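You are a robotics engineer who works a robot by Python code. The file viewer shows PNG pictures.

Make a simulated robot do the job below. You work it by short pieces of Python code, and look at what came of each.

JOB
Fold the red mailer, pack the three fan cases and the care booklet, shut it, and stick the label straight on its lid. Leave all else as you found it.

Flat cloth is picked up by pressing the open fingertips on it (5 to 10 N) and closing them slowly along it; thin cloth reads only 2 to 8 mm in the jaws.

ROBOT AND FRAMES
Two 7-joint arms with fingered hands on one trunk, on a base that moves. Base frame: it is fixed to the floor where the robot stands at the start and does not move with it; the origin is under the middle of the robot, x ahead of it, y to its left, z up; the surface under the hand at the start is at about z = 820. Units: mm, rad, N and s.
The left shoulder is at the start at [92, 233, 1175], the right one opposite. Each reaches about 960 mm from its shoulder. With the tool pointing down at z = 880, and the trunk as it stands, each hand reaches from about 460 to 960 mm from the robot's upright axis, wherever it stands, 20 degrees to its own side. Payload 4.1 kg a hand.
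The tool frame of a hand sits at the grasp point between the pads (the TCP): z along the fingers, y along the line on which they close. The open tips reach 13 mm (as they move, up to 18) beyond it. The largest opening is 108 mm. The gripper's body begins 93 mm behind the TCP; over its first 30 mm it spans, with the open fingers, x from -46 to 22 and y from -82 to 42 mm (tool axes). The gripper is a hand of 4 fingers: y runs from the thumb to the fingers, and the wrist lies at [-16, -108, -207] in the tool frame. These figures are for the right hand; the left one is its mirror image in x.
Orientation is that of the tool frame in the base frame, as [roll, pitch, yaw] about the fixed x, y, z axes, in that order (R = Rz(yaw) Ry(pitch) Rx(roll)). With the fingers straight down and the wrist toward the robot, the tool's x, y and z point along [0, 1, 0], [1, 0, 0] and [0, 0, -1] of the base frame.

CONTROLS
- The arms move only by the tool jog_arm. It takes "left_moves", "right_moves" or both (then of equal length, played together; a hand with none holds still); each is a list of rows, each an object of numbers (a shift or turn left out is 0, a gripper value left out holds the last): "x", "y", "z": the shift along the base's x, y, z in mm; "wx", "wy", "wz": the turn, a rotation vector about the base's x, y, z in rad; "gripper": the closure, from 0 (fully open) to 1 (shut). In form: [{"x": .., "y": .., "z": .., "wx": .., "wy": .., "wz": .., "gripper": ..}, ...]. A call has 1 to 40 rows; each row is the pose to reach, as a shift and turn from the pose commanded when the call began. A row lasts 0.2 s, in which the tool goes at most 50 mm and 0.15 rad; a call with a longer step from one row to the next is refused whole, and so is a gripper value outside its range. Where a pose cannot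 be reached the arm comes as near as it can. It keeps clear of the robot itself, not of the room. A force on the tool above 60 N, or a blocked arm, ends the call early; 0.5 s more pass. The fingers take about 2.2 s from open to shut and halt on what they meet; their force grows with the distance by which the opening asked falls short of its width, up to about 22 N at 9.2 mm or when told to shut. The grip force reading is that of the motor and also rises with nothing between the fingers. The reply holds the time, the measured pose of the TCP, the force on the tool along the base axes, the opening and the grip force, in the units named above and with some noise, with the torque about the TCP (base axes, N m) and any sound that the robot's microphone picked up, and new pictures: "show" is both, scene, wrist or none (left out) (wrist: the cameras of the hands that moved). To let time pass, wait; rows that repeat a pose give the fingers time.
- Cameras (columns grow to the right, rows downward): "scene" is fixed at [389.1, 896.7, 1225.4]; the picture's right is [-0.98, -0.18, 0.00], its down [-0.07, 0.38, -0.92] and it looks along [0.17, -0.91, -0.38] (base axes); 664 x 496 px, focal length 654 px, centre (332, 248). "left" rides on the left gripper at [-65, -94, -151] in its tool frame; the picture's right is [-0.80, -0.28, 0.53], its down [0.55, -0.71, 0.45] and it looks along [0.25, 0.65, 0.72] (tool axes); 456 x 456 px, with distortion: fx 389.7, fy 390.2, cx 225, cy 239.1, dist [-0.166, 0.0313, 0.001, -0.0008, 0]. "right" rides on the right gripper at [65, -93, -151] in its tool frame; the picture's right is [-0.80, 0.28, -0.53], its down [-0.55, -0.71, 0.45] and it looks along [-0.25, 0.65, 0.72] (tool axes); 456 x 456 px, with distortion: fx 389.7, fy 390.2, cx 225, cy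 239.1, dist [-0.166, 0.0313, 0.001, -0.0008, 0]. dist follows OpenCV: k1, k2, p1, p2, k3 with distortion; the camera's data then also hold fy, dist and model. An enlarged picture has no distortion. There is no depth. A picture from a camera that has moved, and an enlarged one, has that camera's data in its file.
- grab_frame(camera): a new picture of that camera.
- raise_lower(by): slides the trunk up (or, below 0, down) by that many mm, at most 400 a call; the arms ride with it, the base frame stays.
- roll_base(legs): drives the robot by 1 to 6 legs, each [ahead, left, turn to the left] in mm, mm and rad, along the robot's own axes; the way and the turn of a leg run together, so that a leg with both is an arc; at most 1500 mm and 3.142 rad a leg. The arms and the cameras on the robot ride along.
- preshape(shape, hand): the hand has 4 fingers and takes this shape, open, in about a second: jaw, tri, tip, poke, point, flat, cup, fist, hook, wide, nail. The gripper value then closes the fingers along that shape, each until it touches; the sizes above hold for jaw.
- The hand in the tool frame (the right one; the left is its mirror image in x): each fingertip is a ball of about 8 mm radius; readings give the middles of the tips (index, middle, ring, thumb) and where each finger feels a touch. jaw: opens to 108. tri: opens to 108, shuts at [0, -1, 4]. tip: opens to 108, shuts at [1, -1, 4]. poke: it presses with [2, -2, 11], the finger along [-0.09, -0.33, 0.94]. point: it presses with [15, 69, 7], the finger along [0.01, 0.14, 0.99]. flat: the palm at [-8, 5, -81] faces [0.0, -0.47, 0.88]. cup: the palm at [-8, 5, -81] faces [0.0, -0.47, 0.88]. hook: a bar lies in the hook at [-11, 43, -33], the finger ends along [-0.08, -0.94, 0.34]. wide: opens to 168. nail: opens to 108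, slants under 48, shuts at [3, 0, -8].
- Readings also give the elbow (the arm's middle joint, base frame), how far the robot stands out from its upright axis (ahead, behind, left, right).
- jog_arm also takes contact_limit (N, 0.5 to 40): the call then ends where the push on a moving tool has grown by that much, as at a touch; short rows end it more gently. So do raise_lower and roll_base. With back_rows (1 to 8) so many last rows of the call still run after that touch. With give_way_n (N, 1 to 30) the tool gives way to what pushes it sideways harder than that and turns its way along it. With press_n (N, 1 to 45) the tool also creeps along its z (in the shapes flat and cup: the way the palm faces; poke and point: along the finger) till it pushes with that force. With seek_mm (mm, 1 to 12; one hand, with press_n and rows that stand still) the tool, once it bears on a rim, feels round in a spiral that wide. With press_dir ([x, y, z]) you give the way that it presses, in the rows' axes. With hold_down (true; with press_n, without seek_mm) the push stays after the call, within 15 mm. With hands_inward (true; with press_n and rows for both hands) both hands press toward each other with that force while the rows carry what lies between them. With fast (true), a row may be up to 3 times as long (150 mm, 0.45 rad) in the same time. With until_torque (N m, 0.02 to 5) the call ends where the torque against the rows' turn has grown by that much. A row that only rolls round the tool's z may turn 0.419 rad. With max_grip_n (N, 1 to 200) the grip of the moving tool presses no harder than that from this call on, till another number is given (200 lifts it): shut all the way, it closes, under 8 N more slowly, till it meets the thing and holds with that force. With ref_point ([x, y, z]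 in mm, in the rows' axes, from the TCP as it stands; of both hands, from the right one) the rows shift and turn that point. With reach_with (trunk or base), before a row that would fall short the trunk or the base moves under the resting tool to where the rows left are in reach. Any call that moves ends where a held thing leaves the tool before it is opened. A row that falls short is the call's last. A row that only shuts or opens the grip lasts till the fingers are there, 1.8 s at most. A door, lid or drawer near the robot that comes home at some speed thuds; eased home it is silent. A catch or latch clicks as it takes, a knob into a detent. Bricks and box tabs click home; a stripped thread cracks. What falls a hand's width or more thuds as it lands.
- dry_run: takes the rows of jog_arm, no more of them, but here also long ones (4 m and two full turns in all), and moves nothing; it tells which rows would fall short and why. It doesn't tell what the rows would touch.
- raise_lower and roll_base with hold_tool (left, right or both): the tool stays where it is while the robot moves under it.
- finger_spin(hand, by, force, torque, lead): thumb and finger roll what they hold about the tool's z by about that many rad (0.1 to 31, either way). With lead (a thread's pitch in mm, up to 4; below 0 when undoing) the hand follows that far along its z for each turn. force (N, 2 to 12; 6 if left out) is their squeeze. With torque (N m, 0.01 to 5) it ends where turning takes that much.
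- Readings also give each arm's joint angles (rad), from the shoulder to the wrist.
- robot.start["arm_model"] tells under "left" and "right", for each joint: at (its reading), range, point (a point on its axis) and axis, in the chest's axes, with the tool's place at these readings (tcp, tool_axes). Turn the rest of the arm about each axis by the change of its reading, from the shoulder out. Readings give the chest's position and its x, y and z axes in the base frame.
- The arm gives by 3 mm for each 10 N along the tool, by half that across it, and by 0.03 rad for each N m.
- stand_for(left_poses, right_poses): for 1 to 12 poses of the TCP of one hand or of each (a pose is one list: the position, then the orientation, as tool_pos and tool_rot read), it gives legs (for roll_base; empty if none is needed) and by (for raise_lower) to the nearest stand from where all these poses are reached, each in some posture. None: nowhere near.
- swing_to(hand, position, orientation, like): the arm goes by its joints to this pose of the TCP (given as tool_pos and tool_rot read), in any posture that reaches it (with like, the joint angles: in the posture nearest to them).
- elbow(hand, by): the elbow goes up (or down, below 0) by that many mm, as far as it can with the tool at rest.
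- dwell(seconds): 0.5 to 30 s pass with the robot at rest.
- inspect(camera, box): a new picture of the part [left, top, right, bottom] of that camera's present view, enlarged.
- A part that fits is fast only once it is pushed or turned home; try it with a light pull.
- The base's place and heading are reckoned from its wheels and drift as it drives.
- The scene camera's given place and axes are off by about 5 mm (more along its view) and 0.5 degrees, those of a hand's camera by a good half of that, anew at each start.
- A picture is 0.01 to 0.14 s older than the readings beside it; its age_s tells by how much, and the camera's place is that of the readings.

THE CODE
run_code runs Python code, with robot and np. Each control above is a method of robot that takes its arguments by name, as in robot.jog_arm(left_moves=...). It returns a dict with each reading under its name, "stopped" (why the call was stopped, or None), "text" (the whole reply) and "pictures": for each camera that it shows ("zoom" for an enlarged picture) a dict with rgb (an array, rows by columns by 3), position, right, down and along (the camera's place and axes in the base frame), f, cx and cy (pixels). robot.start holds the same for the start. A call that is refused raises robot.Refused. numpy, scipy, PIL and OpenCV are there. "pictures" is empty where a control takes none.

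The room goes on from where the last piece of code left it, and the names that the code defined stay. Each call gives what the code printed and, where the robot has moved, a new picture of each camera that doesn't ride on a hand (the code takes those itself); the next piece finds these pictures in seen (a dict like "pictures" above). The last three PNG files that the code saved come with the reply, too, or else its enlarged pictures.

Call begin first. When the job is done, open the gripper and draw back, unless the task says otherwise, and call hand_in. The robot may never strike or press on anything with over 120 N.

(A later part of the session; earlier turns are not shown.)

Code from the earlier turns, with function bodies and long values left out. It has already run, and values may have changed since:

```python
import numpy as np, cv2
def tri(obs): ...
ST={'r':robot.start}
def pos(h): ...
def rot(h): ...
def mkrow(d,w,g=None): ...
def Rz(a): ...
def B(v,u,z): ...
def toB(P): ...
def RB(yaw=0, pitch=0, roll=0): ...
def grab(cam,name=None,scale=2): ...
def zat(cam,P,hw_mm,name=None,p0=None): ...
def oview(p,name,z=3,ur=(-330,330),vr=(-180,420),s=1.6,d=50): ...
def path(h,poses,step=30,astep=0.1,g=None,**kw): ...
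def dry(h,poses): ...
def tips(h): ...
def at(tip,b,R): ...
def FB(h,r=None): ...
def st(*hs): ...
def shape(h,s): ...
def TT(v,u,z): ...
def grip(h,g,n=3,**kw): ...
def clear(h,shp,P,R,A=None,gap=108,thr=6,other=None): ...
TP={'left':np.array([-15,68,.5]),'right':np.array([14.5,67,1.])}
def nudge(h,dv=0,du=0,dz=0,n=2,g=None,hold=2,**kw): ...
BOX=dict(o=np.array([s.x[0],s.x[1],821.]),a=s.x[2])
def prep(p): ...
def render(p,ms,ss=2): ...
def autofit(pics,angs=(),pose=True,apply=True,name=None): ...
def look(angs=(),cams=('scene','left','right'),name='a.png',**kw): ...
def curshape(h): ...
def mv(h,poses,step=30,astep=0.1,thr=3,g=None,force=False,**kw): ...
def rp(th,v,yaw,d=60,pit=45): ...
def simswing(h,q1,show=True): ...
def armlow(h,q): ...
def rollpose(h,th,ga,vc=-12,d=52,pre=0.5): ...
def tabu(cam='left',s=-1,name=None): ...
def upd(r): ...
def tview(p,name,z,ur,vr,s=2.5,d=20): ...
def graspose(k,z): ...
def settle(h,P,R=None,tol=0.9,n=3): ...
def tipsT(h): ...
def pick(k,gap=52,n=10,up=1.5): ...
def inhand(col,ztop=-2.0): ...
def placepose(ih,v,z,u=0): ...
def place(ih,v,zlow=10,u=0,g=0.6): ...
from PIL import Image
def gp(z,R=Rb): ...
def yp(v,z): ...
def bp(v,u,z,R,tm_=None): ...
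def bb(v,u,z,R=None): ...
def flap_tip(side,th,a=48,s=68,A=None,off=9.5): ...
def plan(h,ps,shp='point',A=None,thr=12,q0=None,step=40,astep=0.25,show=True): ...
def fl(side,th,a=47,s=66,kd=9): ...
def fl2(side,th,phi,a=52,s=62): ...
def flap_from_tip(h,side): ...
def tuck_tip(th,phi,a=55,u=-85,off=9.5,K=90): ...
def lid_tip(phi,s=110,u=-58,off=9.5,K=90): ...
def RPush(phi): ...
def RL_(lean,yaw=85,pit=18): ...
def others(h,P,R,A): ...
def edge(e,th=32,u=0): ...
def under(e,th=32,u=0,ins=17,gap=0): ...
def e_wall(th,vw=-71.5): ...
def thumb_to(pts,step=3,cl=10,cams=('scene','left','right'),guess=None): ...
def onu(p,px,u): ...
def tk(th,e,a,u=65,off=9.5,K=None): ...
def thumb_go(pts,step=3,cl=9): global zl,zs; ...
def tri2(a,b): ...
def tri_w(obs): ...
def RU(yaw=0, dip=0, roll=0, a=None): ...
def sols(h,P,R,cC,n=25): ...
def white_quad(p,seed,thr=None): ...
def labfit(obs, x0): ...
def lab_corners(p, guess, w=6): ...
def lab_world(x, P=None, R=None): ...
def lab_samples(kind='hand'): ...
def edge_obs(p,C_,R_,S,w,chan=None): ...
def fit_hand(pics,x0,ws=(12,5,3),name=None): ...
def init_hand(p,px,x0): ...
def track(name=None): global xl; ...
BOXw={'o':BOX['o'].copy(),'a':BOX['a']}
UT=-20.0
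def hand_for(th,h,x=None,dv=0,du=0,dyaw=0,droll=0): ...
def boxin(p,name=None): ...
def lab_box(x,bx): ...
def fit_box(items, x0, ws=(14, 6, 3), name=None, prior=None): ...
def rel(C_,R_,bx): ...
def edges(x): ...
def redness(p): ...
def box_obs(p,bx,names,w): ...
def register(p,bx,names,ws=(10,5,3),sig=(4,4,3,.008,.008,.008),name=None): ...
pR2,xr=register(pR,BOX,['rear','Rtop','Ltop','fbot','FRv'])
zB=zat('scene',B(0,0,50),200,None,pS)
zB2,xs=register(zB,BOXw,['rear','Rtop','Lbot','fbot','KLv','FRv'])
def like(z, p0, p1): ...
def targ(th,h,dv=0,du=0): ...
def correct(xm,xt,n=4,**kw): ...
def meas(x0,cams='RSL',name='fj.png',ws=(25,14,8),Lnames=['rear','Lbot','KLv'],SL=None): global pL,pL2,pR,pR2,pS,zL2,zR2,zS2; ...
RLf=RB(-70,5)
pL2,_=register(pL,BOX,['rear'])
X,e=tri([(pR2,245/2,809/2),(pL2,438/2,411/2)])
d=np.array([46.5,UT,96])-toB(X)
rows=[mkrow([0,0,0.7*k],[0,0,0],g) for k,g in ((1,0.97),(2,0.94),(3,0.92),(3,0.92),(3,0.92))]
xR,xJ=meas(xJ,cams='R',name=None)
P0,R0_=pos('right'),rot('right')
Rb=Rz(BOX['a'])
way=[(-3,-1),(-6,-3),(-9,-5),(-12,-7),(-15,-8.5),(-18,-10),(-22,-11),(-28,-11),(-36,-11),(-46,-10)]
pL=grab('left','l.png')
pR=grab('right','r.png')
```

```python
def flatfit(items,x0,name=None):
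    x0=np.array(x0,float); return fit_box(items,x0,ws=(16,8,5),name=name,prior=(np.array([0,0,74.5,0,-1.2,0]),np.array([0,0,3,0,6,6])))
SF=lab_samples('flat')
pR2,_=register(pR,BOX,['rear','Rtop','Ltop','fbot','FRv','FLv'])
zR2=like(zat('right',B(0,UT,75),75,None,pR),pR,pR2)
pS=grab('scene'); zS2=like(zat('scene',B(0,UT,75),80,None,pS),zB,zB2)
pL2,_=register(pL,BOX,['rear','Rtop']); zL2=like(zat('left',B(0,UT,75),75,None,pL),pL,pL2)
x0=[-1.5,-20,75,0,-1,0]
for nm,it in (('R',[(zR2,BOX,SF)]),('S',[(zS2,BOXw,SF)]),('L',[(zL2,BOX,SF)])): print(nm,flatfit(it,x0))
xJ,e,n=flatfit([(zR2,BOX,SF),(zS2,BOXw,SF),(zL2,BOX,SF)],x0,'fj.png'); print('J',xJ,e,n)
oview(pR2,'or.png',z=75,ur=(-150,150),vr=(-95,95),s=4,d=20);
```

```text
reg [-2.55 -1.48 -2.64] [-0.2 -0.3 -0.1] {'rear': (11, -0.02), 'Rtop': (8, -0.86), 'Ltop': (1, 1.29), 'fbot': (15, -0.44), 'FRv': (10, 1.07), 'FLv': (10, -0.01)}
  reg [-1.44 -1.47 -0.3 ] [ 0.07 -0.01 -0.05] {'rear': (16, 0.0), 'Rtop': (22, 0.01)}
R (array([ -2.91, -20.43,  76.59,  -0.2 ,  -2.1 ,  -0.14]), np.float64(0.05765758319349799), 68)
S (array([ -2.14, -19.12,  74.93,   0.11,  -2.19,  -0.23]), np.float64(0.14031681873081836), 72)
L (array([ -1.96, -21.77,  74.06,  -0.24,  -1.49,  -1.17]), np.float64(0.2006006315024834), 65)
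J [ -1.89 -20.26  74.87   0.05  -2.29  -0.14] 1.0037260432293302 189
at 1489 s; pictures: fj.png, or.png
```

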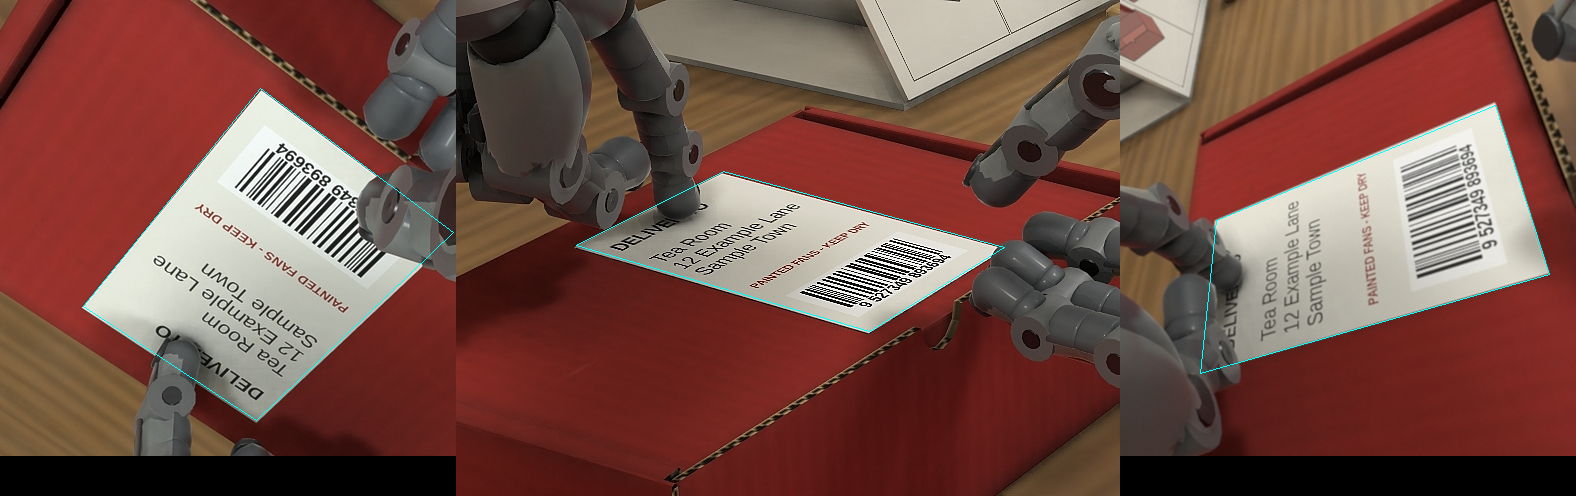

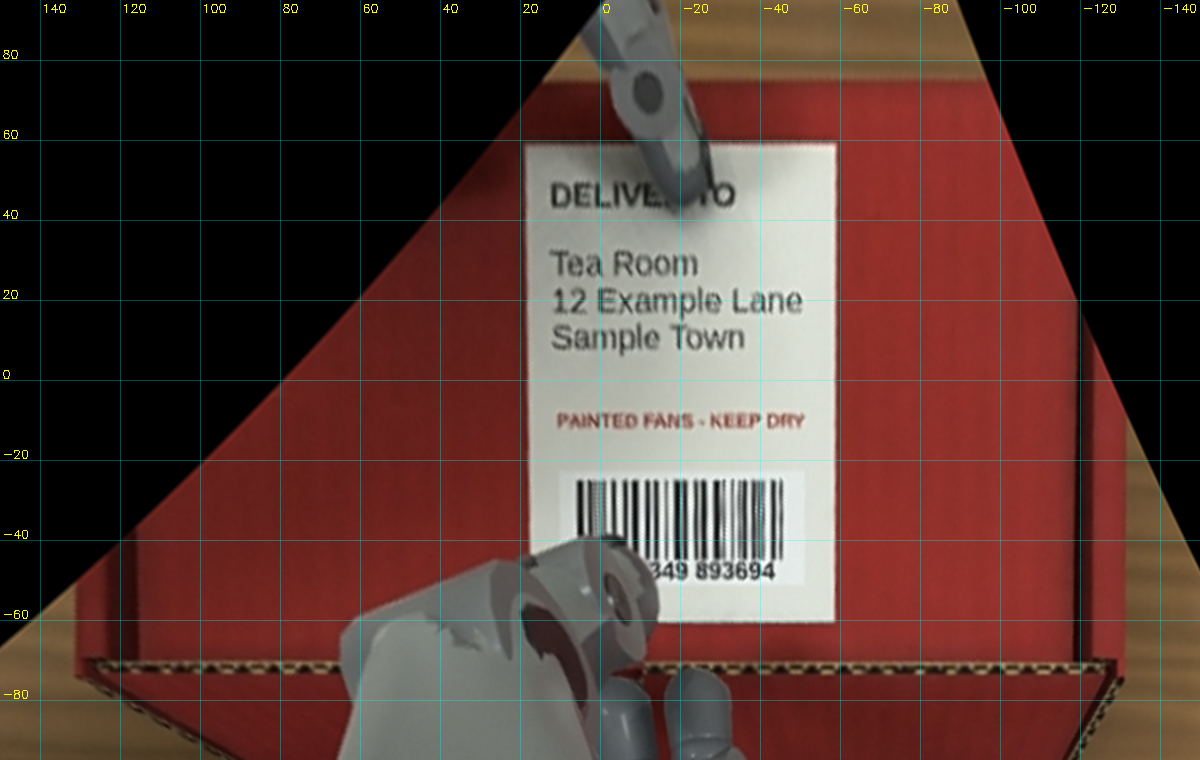

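```python
Rr=rot('right')
mv('right',[(B(-105,-60,135),Rr),(B(-105,-200,160),RU(0,20,0,BOX['a']))],step=30)
def dab(v,u,f=8,lift=14):
    zl=75+v*0.038
    Pa=at(TP['left'],(v-2.5,u+1.5,zl+8+5),RLf)
    if np.linalg.norm((Pa[0]-pos('left'))[:2])>4:
        up=pos('left').copy(); up[2]=max(up[2],Pa[0][2])+4
        path('left',[(up,RLf),(Pa[0]+[0,0,3],RLf),Pa],step=20)
    r=upd(robot.jog_arm(left_moves=[dict(x=0.0)]*8,press_n=f,press_dir=[0,0,-1]))
    print((v,u),'tip',tips('left')[0],'F',FB('left'),r['stopped'] or '',[l for l in r['text'].split('\n') if 'sound' in l or 'click' in l or 'press' in l])
def check(name=None):
    pS=grab('scene'); z=like(zat('scene',B(0,UT,75),80,None,pS),zB,zB2); x,e,n=flatfit([(z,BOXw,SF)],[-2,-19.5,75,0,-2.2,0],name); print('  label',x,round(e,2),n); return x
r=upd(robot.jog_arm(left_moves=[dict(x=0.0)]*8,press_n=8,press_dir=[0,0,-1])); print(r['text'].split('chest axes')[-1]); st('left'); print(tips('left')[0]); check()
dab(-2,-20,8); check('fs.png')
```

```text
: [[0.9393, -0.3431, -0.003], [0.3431, 0.9393, 0.0008], [0.0025, -0.0018, 1.0]]
left tcpB [34.16 50.47 70.5 ] F_B [-0.58  1.07  7.1 ] gap 103.6 gf 0.0 elbB [-219.6   422.21  370.  ] q [1.21, 0.47, -1.42, 1.33, 1.44, -0.55, -0.17]
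  t 1493.1  [] ['left_touch: [[-15.7, 70.0, 5.2], -, -, -]']
[ 42.74 -18.92  78.36]
  label [ -2.19 -19.2   74.82   0.01  -2.09  -0.21] 0.1 72
(-2, -20) tip [ -5.88 -16.95  78.43] F [-0.04  0.73  7.8 ]  []
  label [ -2.27 -19.3   74.68  -0.02  -2.24  -0.22] 0.07 57
at 1497 s; pictures: scene, fs.png
```

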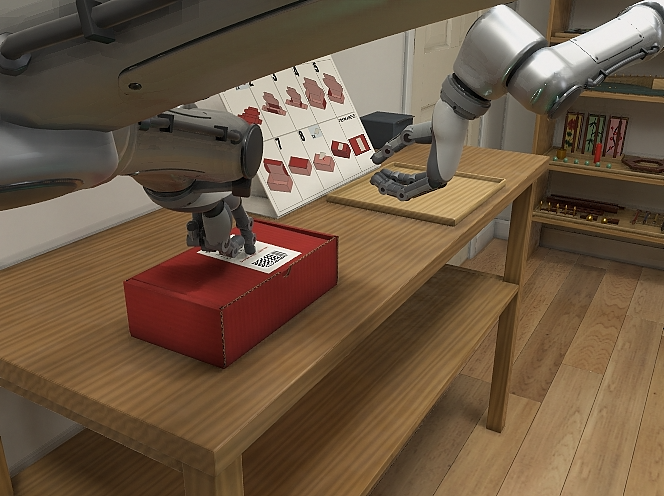

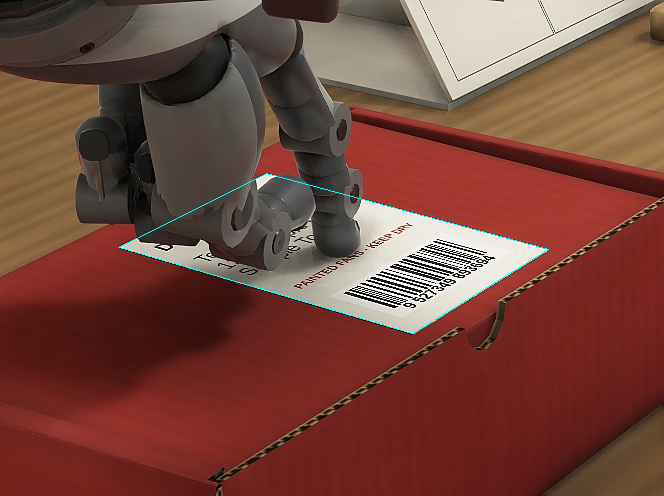

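```python
for v,u in [(-25,-20),(-48,-20),(-48,-47),(-25,-47),(-2,-47),(21,-47),(44,-47),(21,-20),(44,7),(21,7),(-2,7),(-25,7),(-48,7)]:
    dab(v,u,9)
check('fs.png')
```

```text
(-25, -20) tip [-24.47 -15.13  77.46] F [-0.22  2.15  9.2 ]  []
(-48, -20) tip [-52.39 -15.72  75.37] F [0.29 1.59 9.4 ]  []
(-48, -47) tip [-52.3  -43.35  75.7 ] F [0.11 1.52 7.6 ]  []
(-25, -47) tip [-25.02 -43.87  77.18] F [0.58 1.68 8.3 ]  []
(-2, -47) tip [ -4.47 -43.55  77.11] F [-0.23  3.1   9.  ]  []
(21, -47) tip [ 17.13 -42.61  77.76] F [-0.98  1.88  8.9 ]  []
(44, -47) tip [ 41.63 -42.63  79.69] F [-0.47  1.95  9.2 ]  []
(21, -20) tip [ 18.81 -17.04  77.69] F [ 0.25  2.31 10.7 ]  []
(44, 7) tip [41.53 11.7  78.27] F [-1.84  2.54  9.2 ]  []
(21, 7) tip [19.72  9.81 78.2 ] F [-2.08  1.39  8.7 ]  []
(-2, 7) tip [-4.95 10.2  79.21] F [-0.59  3.5   9.5 ]  []
(-25, 7) tip [-29.66  11.51  78.22] F [0.24 0.83 7.1 ]  []
(-48, 7) tip [-51.32  12.5   74.91] F [-0.77  3.12  8.4 ]  []
  label [ -2.85 -19.38  74.52  -0.52  -1.76  -0.52] 0.24 47
at 1538 s; pictures: scene, fs.png
```

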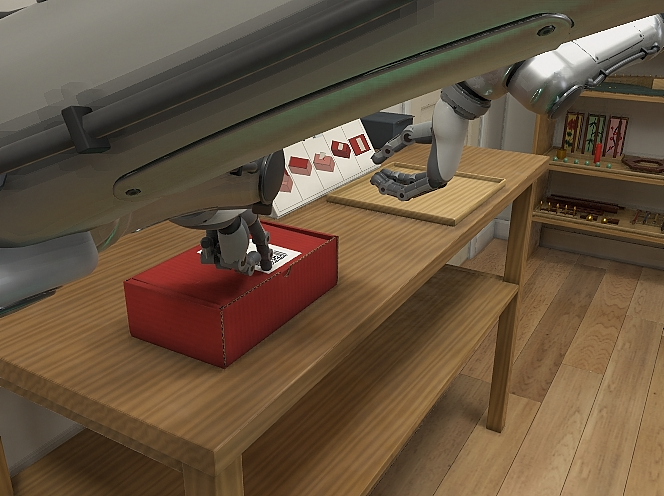

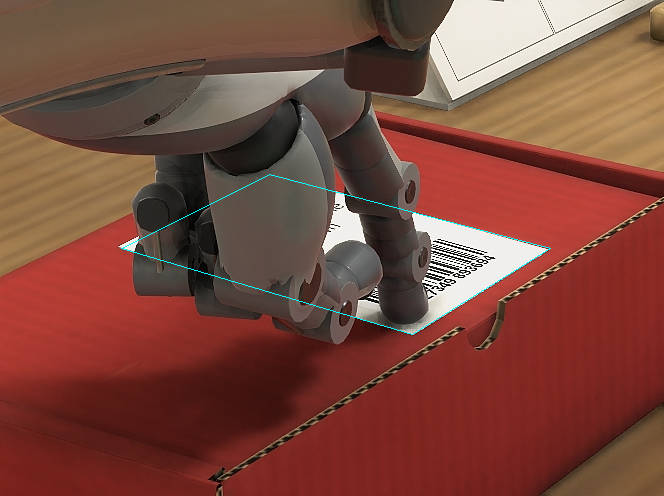

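```python
dab(30,-45,4); xa=check()
Rb=Rz(BOX['a'])
rows=[mkrow(Rb@[-2.0*k,0,0],[0,0,0]) for k in (1,2,3,4,5,5)]
r=upd(robot.jog_arm(left_moves=rows,press_n=4,press_dir=[0,0,-1])); print(tips('left')[0],FB('left'))
path('left',[(pos('left')+[0,0,15],RLf),at(TP['left'],(70,70,140),RLf)],step=25)
xb=check('fs.png')
```

```text
(30, -45) tip [ 28.04 -40.72  79.49] F [0.16 0.16 3.3 ]  []
  label [ -2.81 -18.43  75.32   0.06  -2.19  -0.13] 0.11 68
[ 17.79 -42.88  79.6 ] [ 2.02 -0.03  3.3 ]
  label [ -2.82 -18.39  75.33   0.04  -2.26  -0.21] 0.11 76
at 1545 s; pictures: scene, fs.png
```

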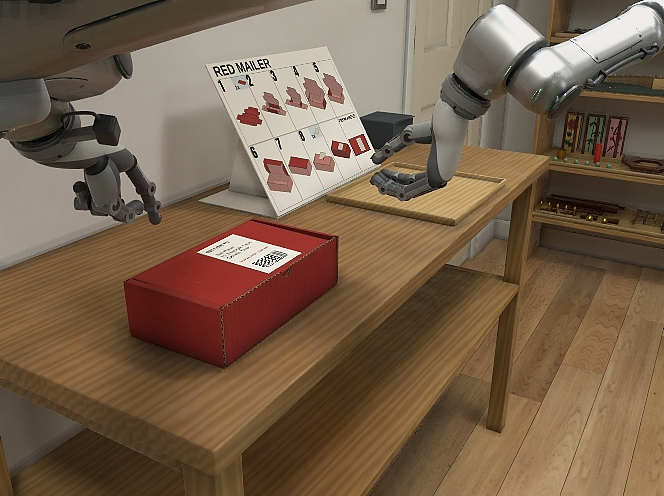

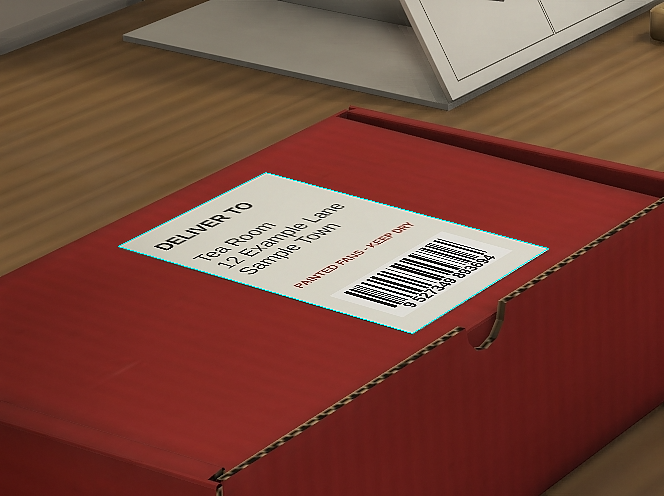

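```python
def wipe(u,f=4.5,v0=-47,v1=49):
    dab(v0,u-2,f)
    n=12; rows=[mkrow(Rb@[(v1-v0)*(k+1)/n,0,0.038*(v1-v0)*(k+1)/n],[0,0,0]) for k in range(n)]
    r=upd(robot.jog_arm(left_moves=rows+rows[-1:],press_n=f,press_dir=[0,0,-1])); print('  end',tips('left')[0],FB('left'))
    path('left',[(pos('left')+[0,0,14],RLf)],step=14)
    return check()
path('left',[at(TP['left'],(-30,-5,115),RLf)],step=30)
x=wipe(-20)
if abs(x[0]+2.5)<4:
    x=wipe(-46)
    if abs(x[0]+2.5)<5: x=wipe(5)
print(x)
```

```text
(-47, -22) tip [-49.53 -19.56  77.45] F [0.03 2.34 4.  ]  []
  end [ 46.11 -19.25  80.42] [-1.55 -0.12  4.2 ]
  label [ -2.63 -18.63  75.23   0.06  -2.29  -0.19] 0.1 76
(-47, -48) tip [-49.62 -42.63  77.26] F [-0.1   0.28  3.5 ]  []
  end [ 45.41 -41.38  79.16] [-3.39  0.3   5.5 ]
  label [ -2.63 -18.57  75.27   0.07  -2.29  -0.19] 0.12 76
(-47, 3) tip [-51.47   6.97  78.07] F [-0.45  0.37  2.6 ]  []
  end [44.09  7.66 78.29] [-1.26 -0.33  5.2 ]
  label [ -2.56 -18.62  75.24   0.06  -2.29  -0.2 ] 0.1 76
[ -2.56 -18.62  75.24   0.06  -2.29  -0.2 ]
at 1569 s; pictures: scene, 1901_zoom.png, 1907_zoom.png, 1913_zoom.png
```

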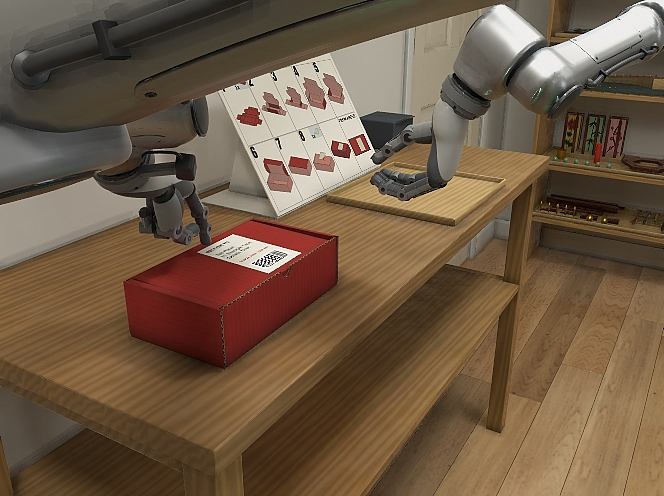

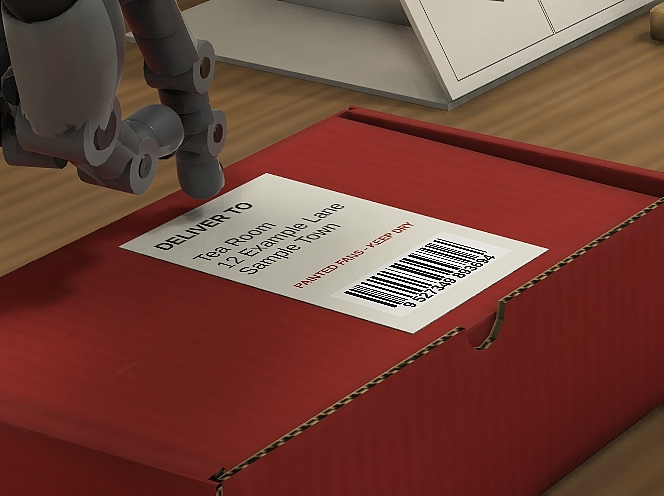

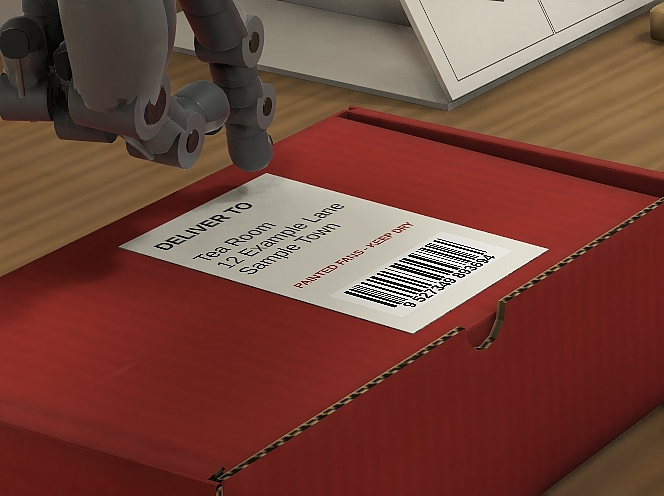

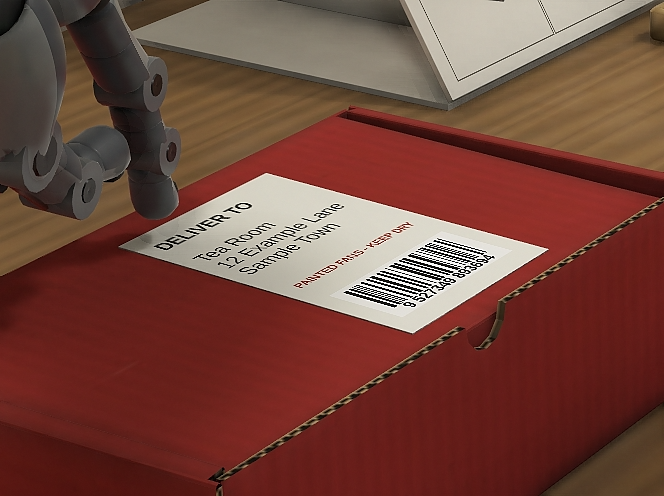

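```python
dab(-2,-22,13); upd(robot.dwell(seconds=1.0)); print(FB('left'))
path('left',[(pos('left')+[0,0,30],RLf)],step=15)
mv('left',[at(TP['left'],(10,60,170),RLf),(B(-30,240,230),RB(-60,8))],step=35)
shape('left','jaw'); grip('left',0,2)
mv('right',[(B(-110,-220,230),RU(0,25,0,BOX['a']))],step=30,g=0); grip('right',0,4); st()
upd(robot.dwell(seconds=5))
check('fs.png')
pL=grab('left','l.png'); pS=grab('scene'); zat('scene',B(0,0,45),150,'zs.png',pS);
```

```text
(-2, -22) tip [ -4.35 -19.46  78.11] F [-1.31  3.14 12.6 ]  []
[-1.39  2.48 12.4 ]
left tcpB [-31.16 240.98 229.1 ] F_B [0.09 0.03 0.7 ] gap 105.2 gf 0.0 elbB [-312.26  628.82  442.6 ] q [1.1, 1.09, -1.15, 2.02, 1.32, -0.71, 0.16]
right tcpB [-111.71 -218.94  227.9 ] F_B [ 0.44 -0.06 -0.1 ] gap 103.9 gf 0.1 elbB [-454.33 -477.26  454.9 ] q [0.73, 1.43, -1.04, 2.46, 0.78, -1.23, -1.81]
  t 1580.1  [] []
  label [ -2.75 -18.34  75.38   0.04  -2.26  -0.22] 0.11 76
at 1585 s; pictures: scene, fs.png, l.png, zs.png
```

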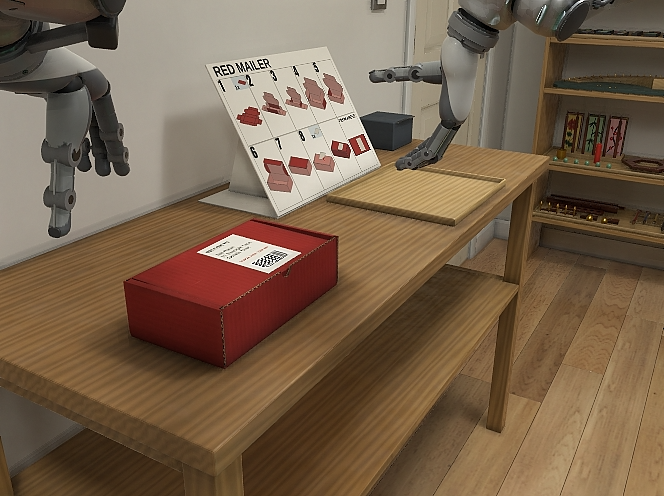

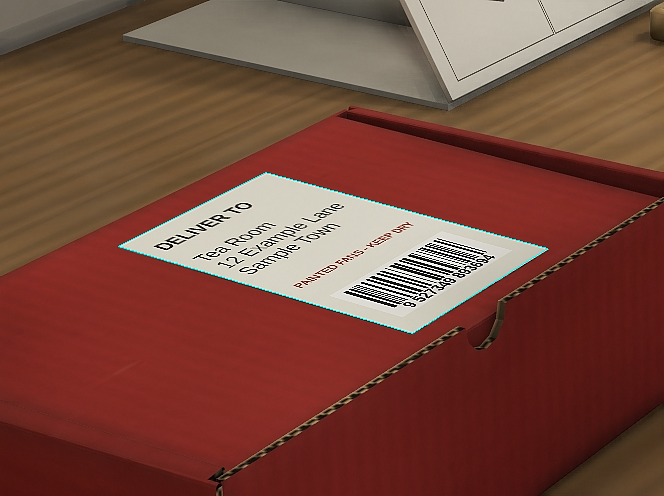

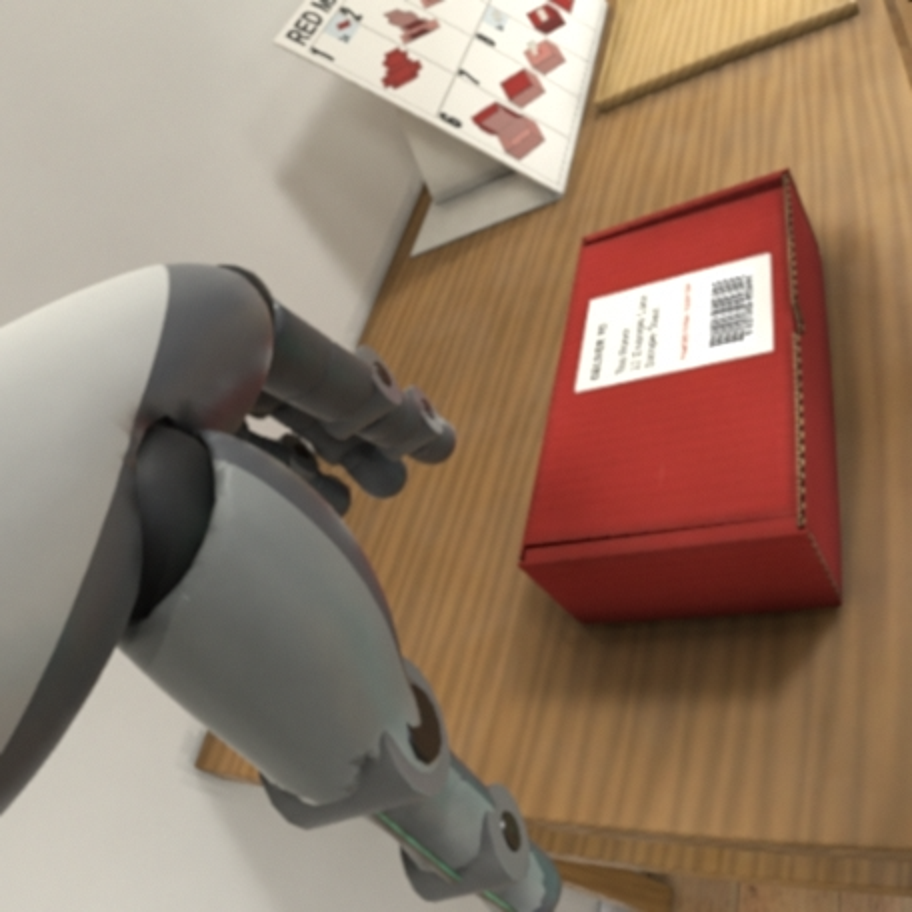

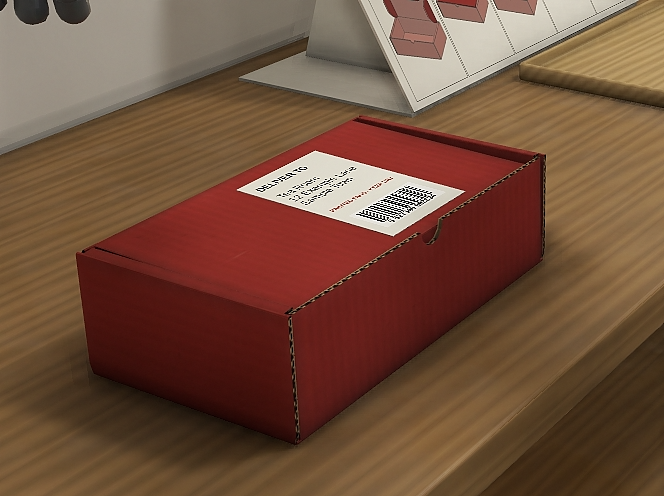

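```python
r=upd(robot.roll_base(legs=[[-120,-120,0]])); st()
pE=grab('scene'); a=robot.start['pictures']['scene']['rgb']
Image.fromarray(np.hstack([a,pE['rgb']])).save('cmp.png')
zE=zat('scene',TT(380,-1150,60),130,None,pS)
Image.fromarray(np.hstack([a[40:240,190:520],pE['rgb'][40:240,190:520]])).resize((1320,400),Image.BICUBIC).save('cmp2.png')
check('fs.png')
```

```text
left tcpB [-153.65  121.24  230.2 ] F_B [-0.2   0.88  1.  ] gap 105.2 gf 0.1 elbB [-437.53  507.04  446.1 ] q [1.1, 1.09, -1.15, 2.01, 1.31, -0.72, 0.16]
right tcpB [-233.16 -340.45  227.7 ] F_B [0.06 0.13 0.  ] gap 103.9 gf 0.0 elbB [-581.49 -595.15  457.2 ] q [0.74, 1.43, -1.04, 2.46, 0.8, -1.23, -1.81]
  t 1587.2  [] []
  label [ -2.86 -18.23  75.43   0.07  -2.27  -0.21] 0.12 76
at 1587 s; pictures: scene, cmp.png, cmp2.png, fs.png
```

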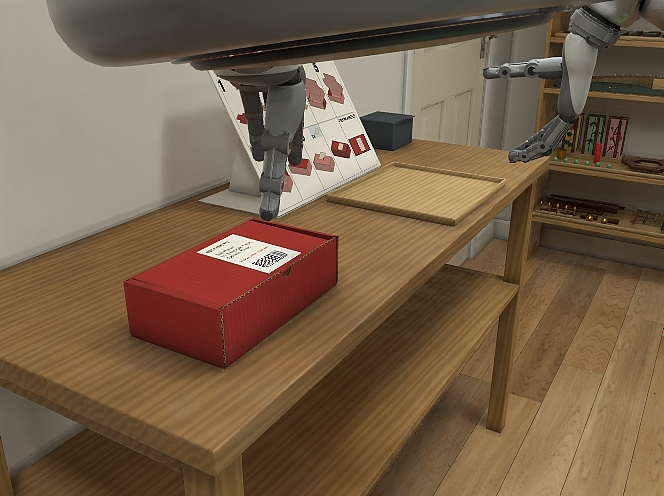

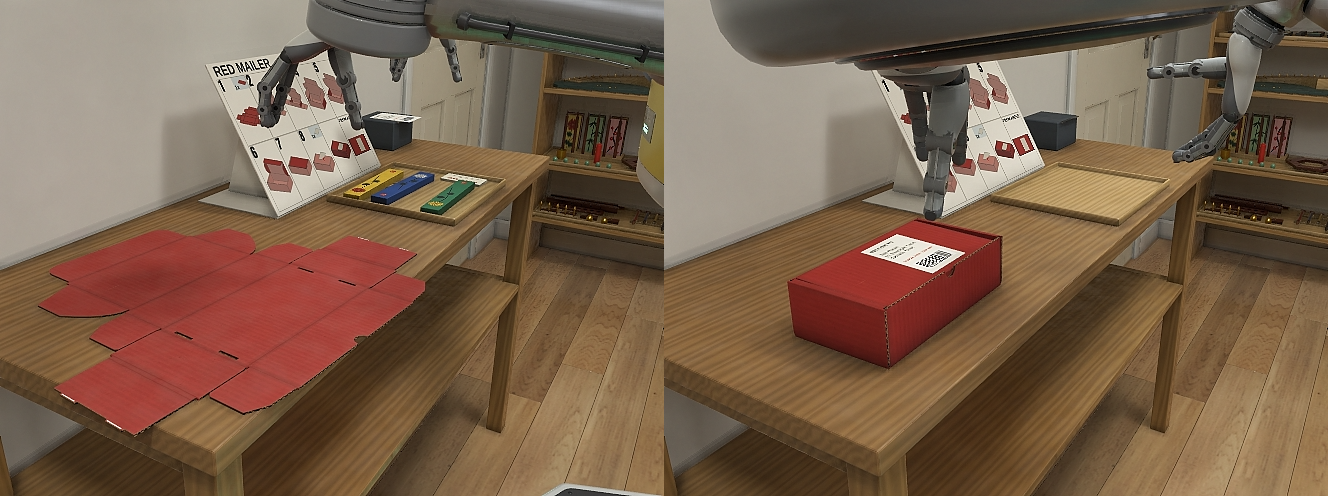

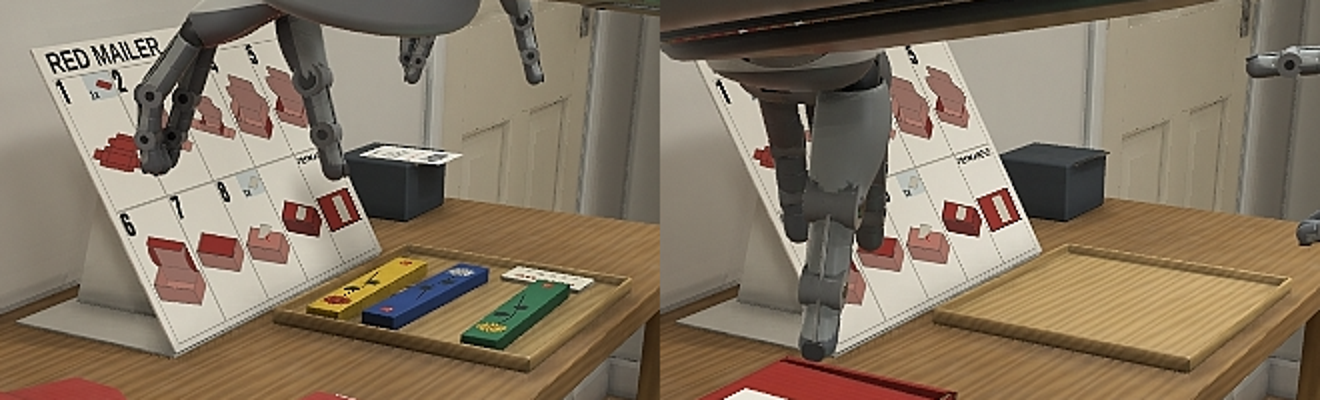

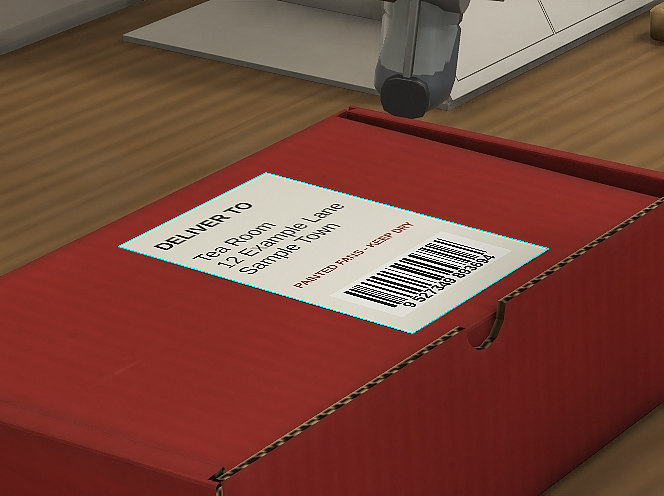

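Request:
hand_in()

```text
Handed in.
```

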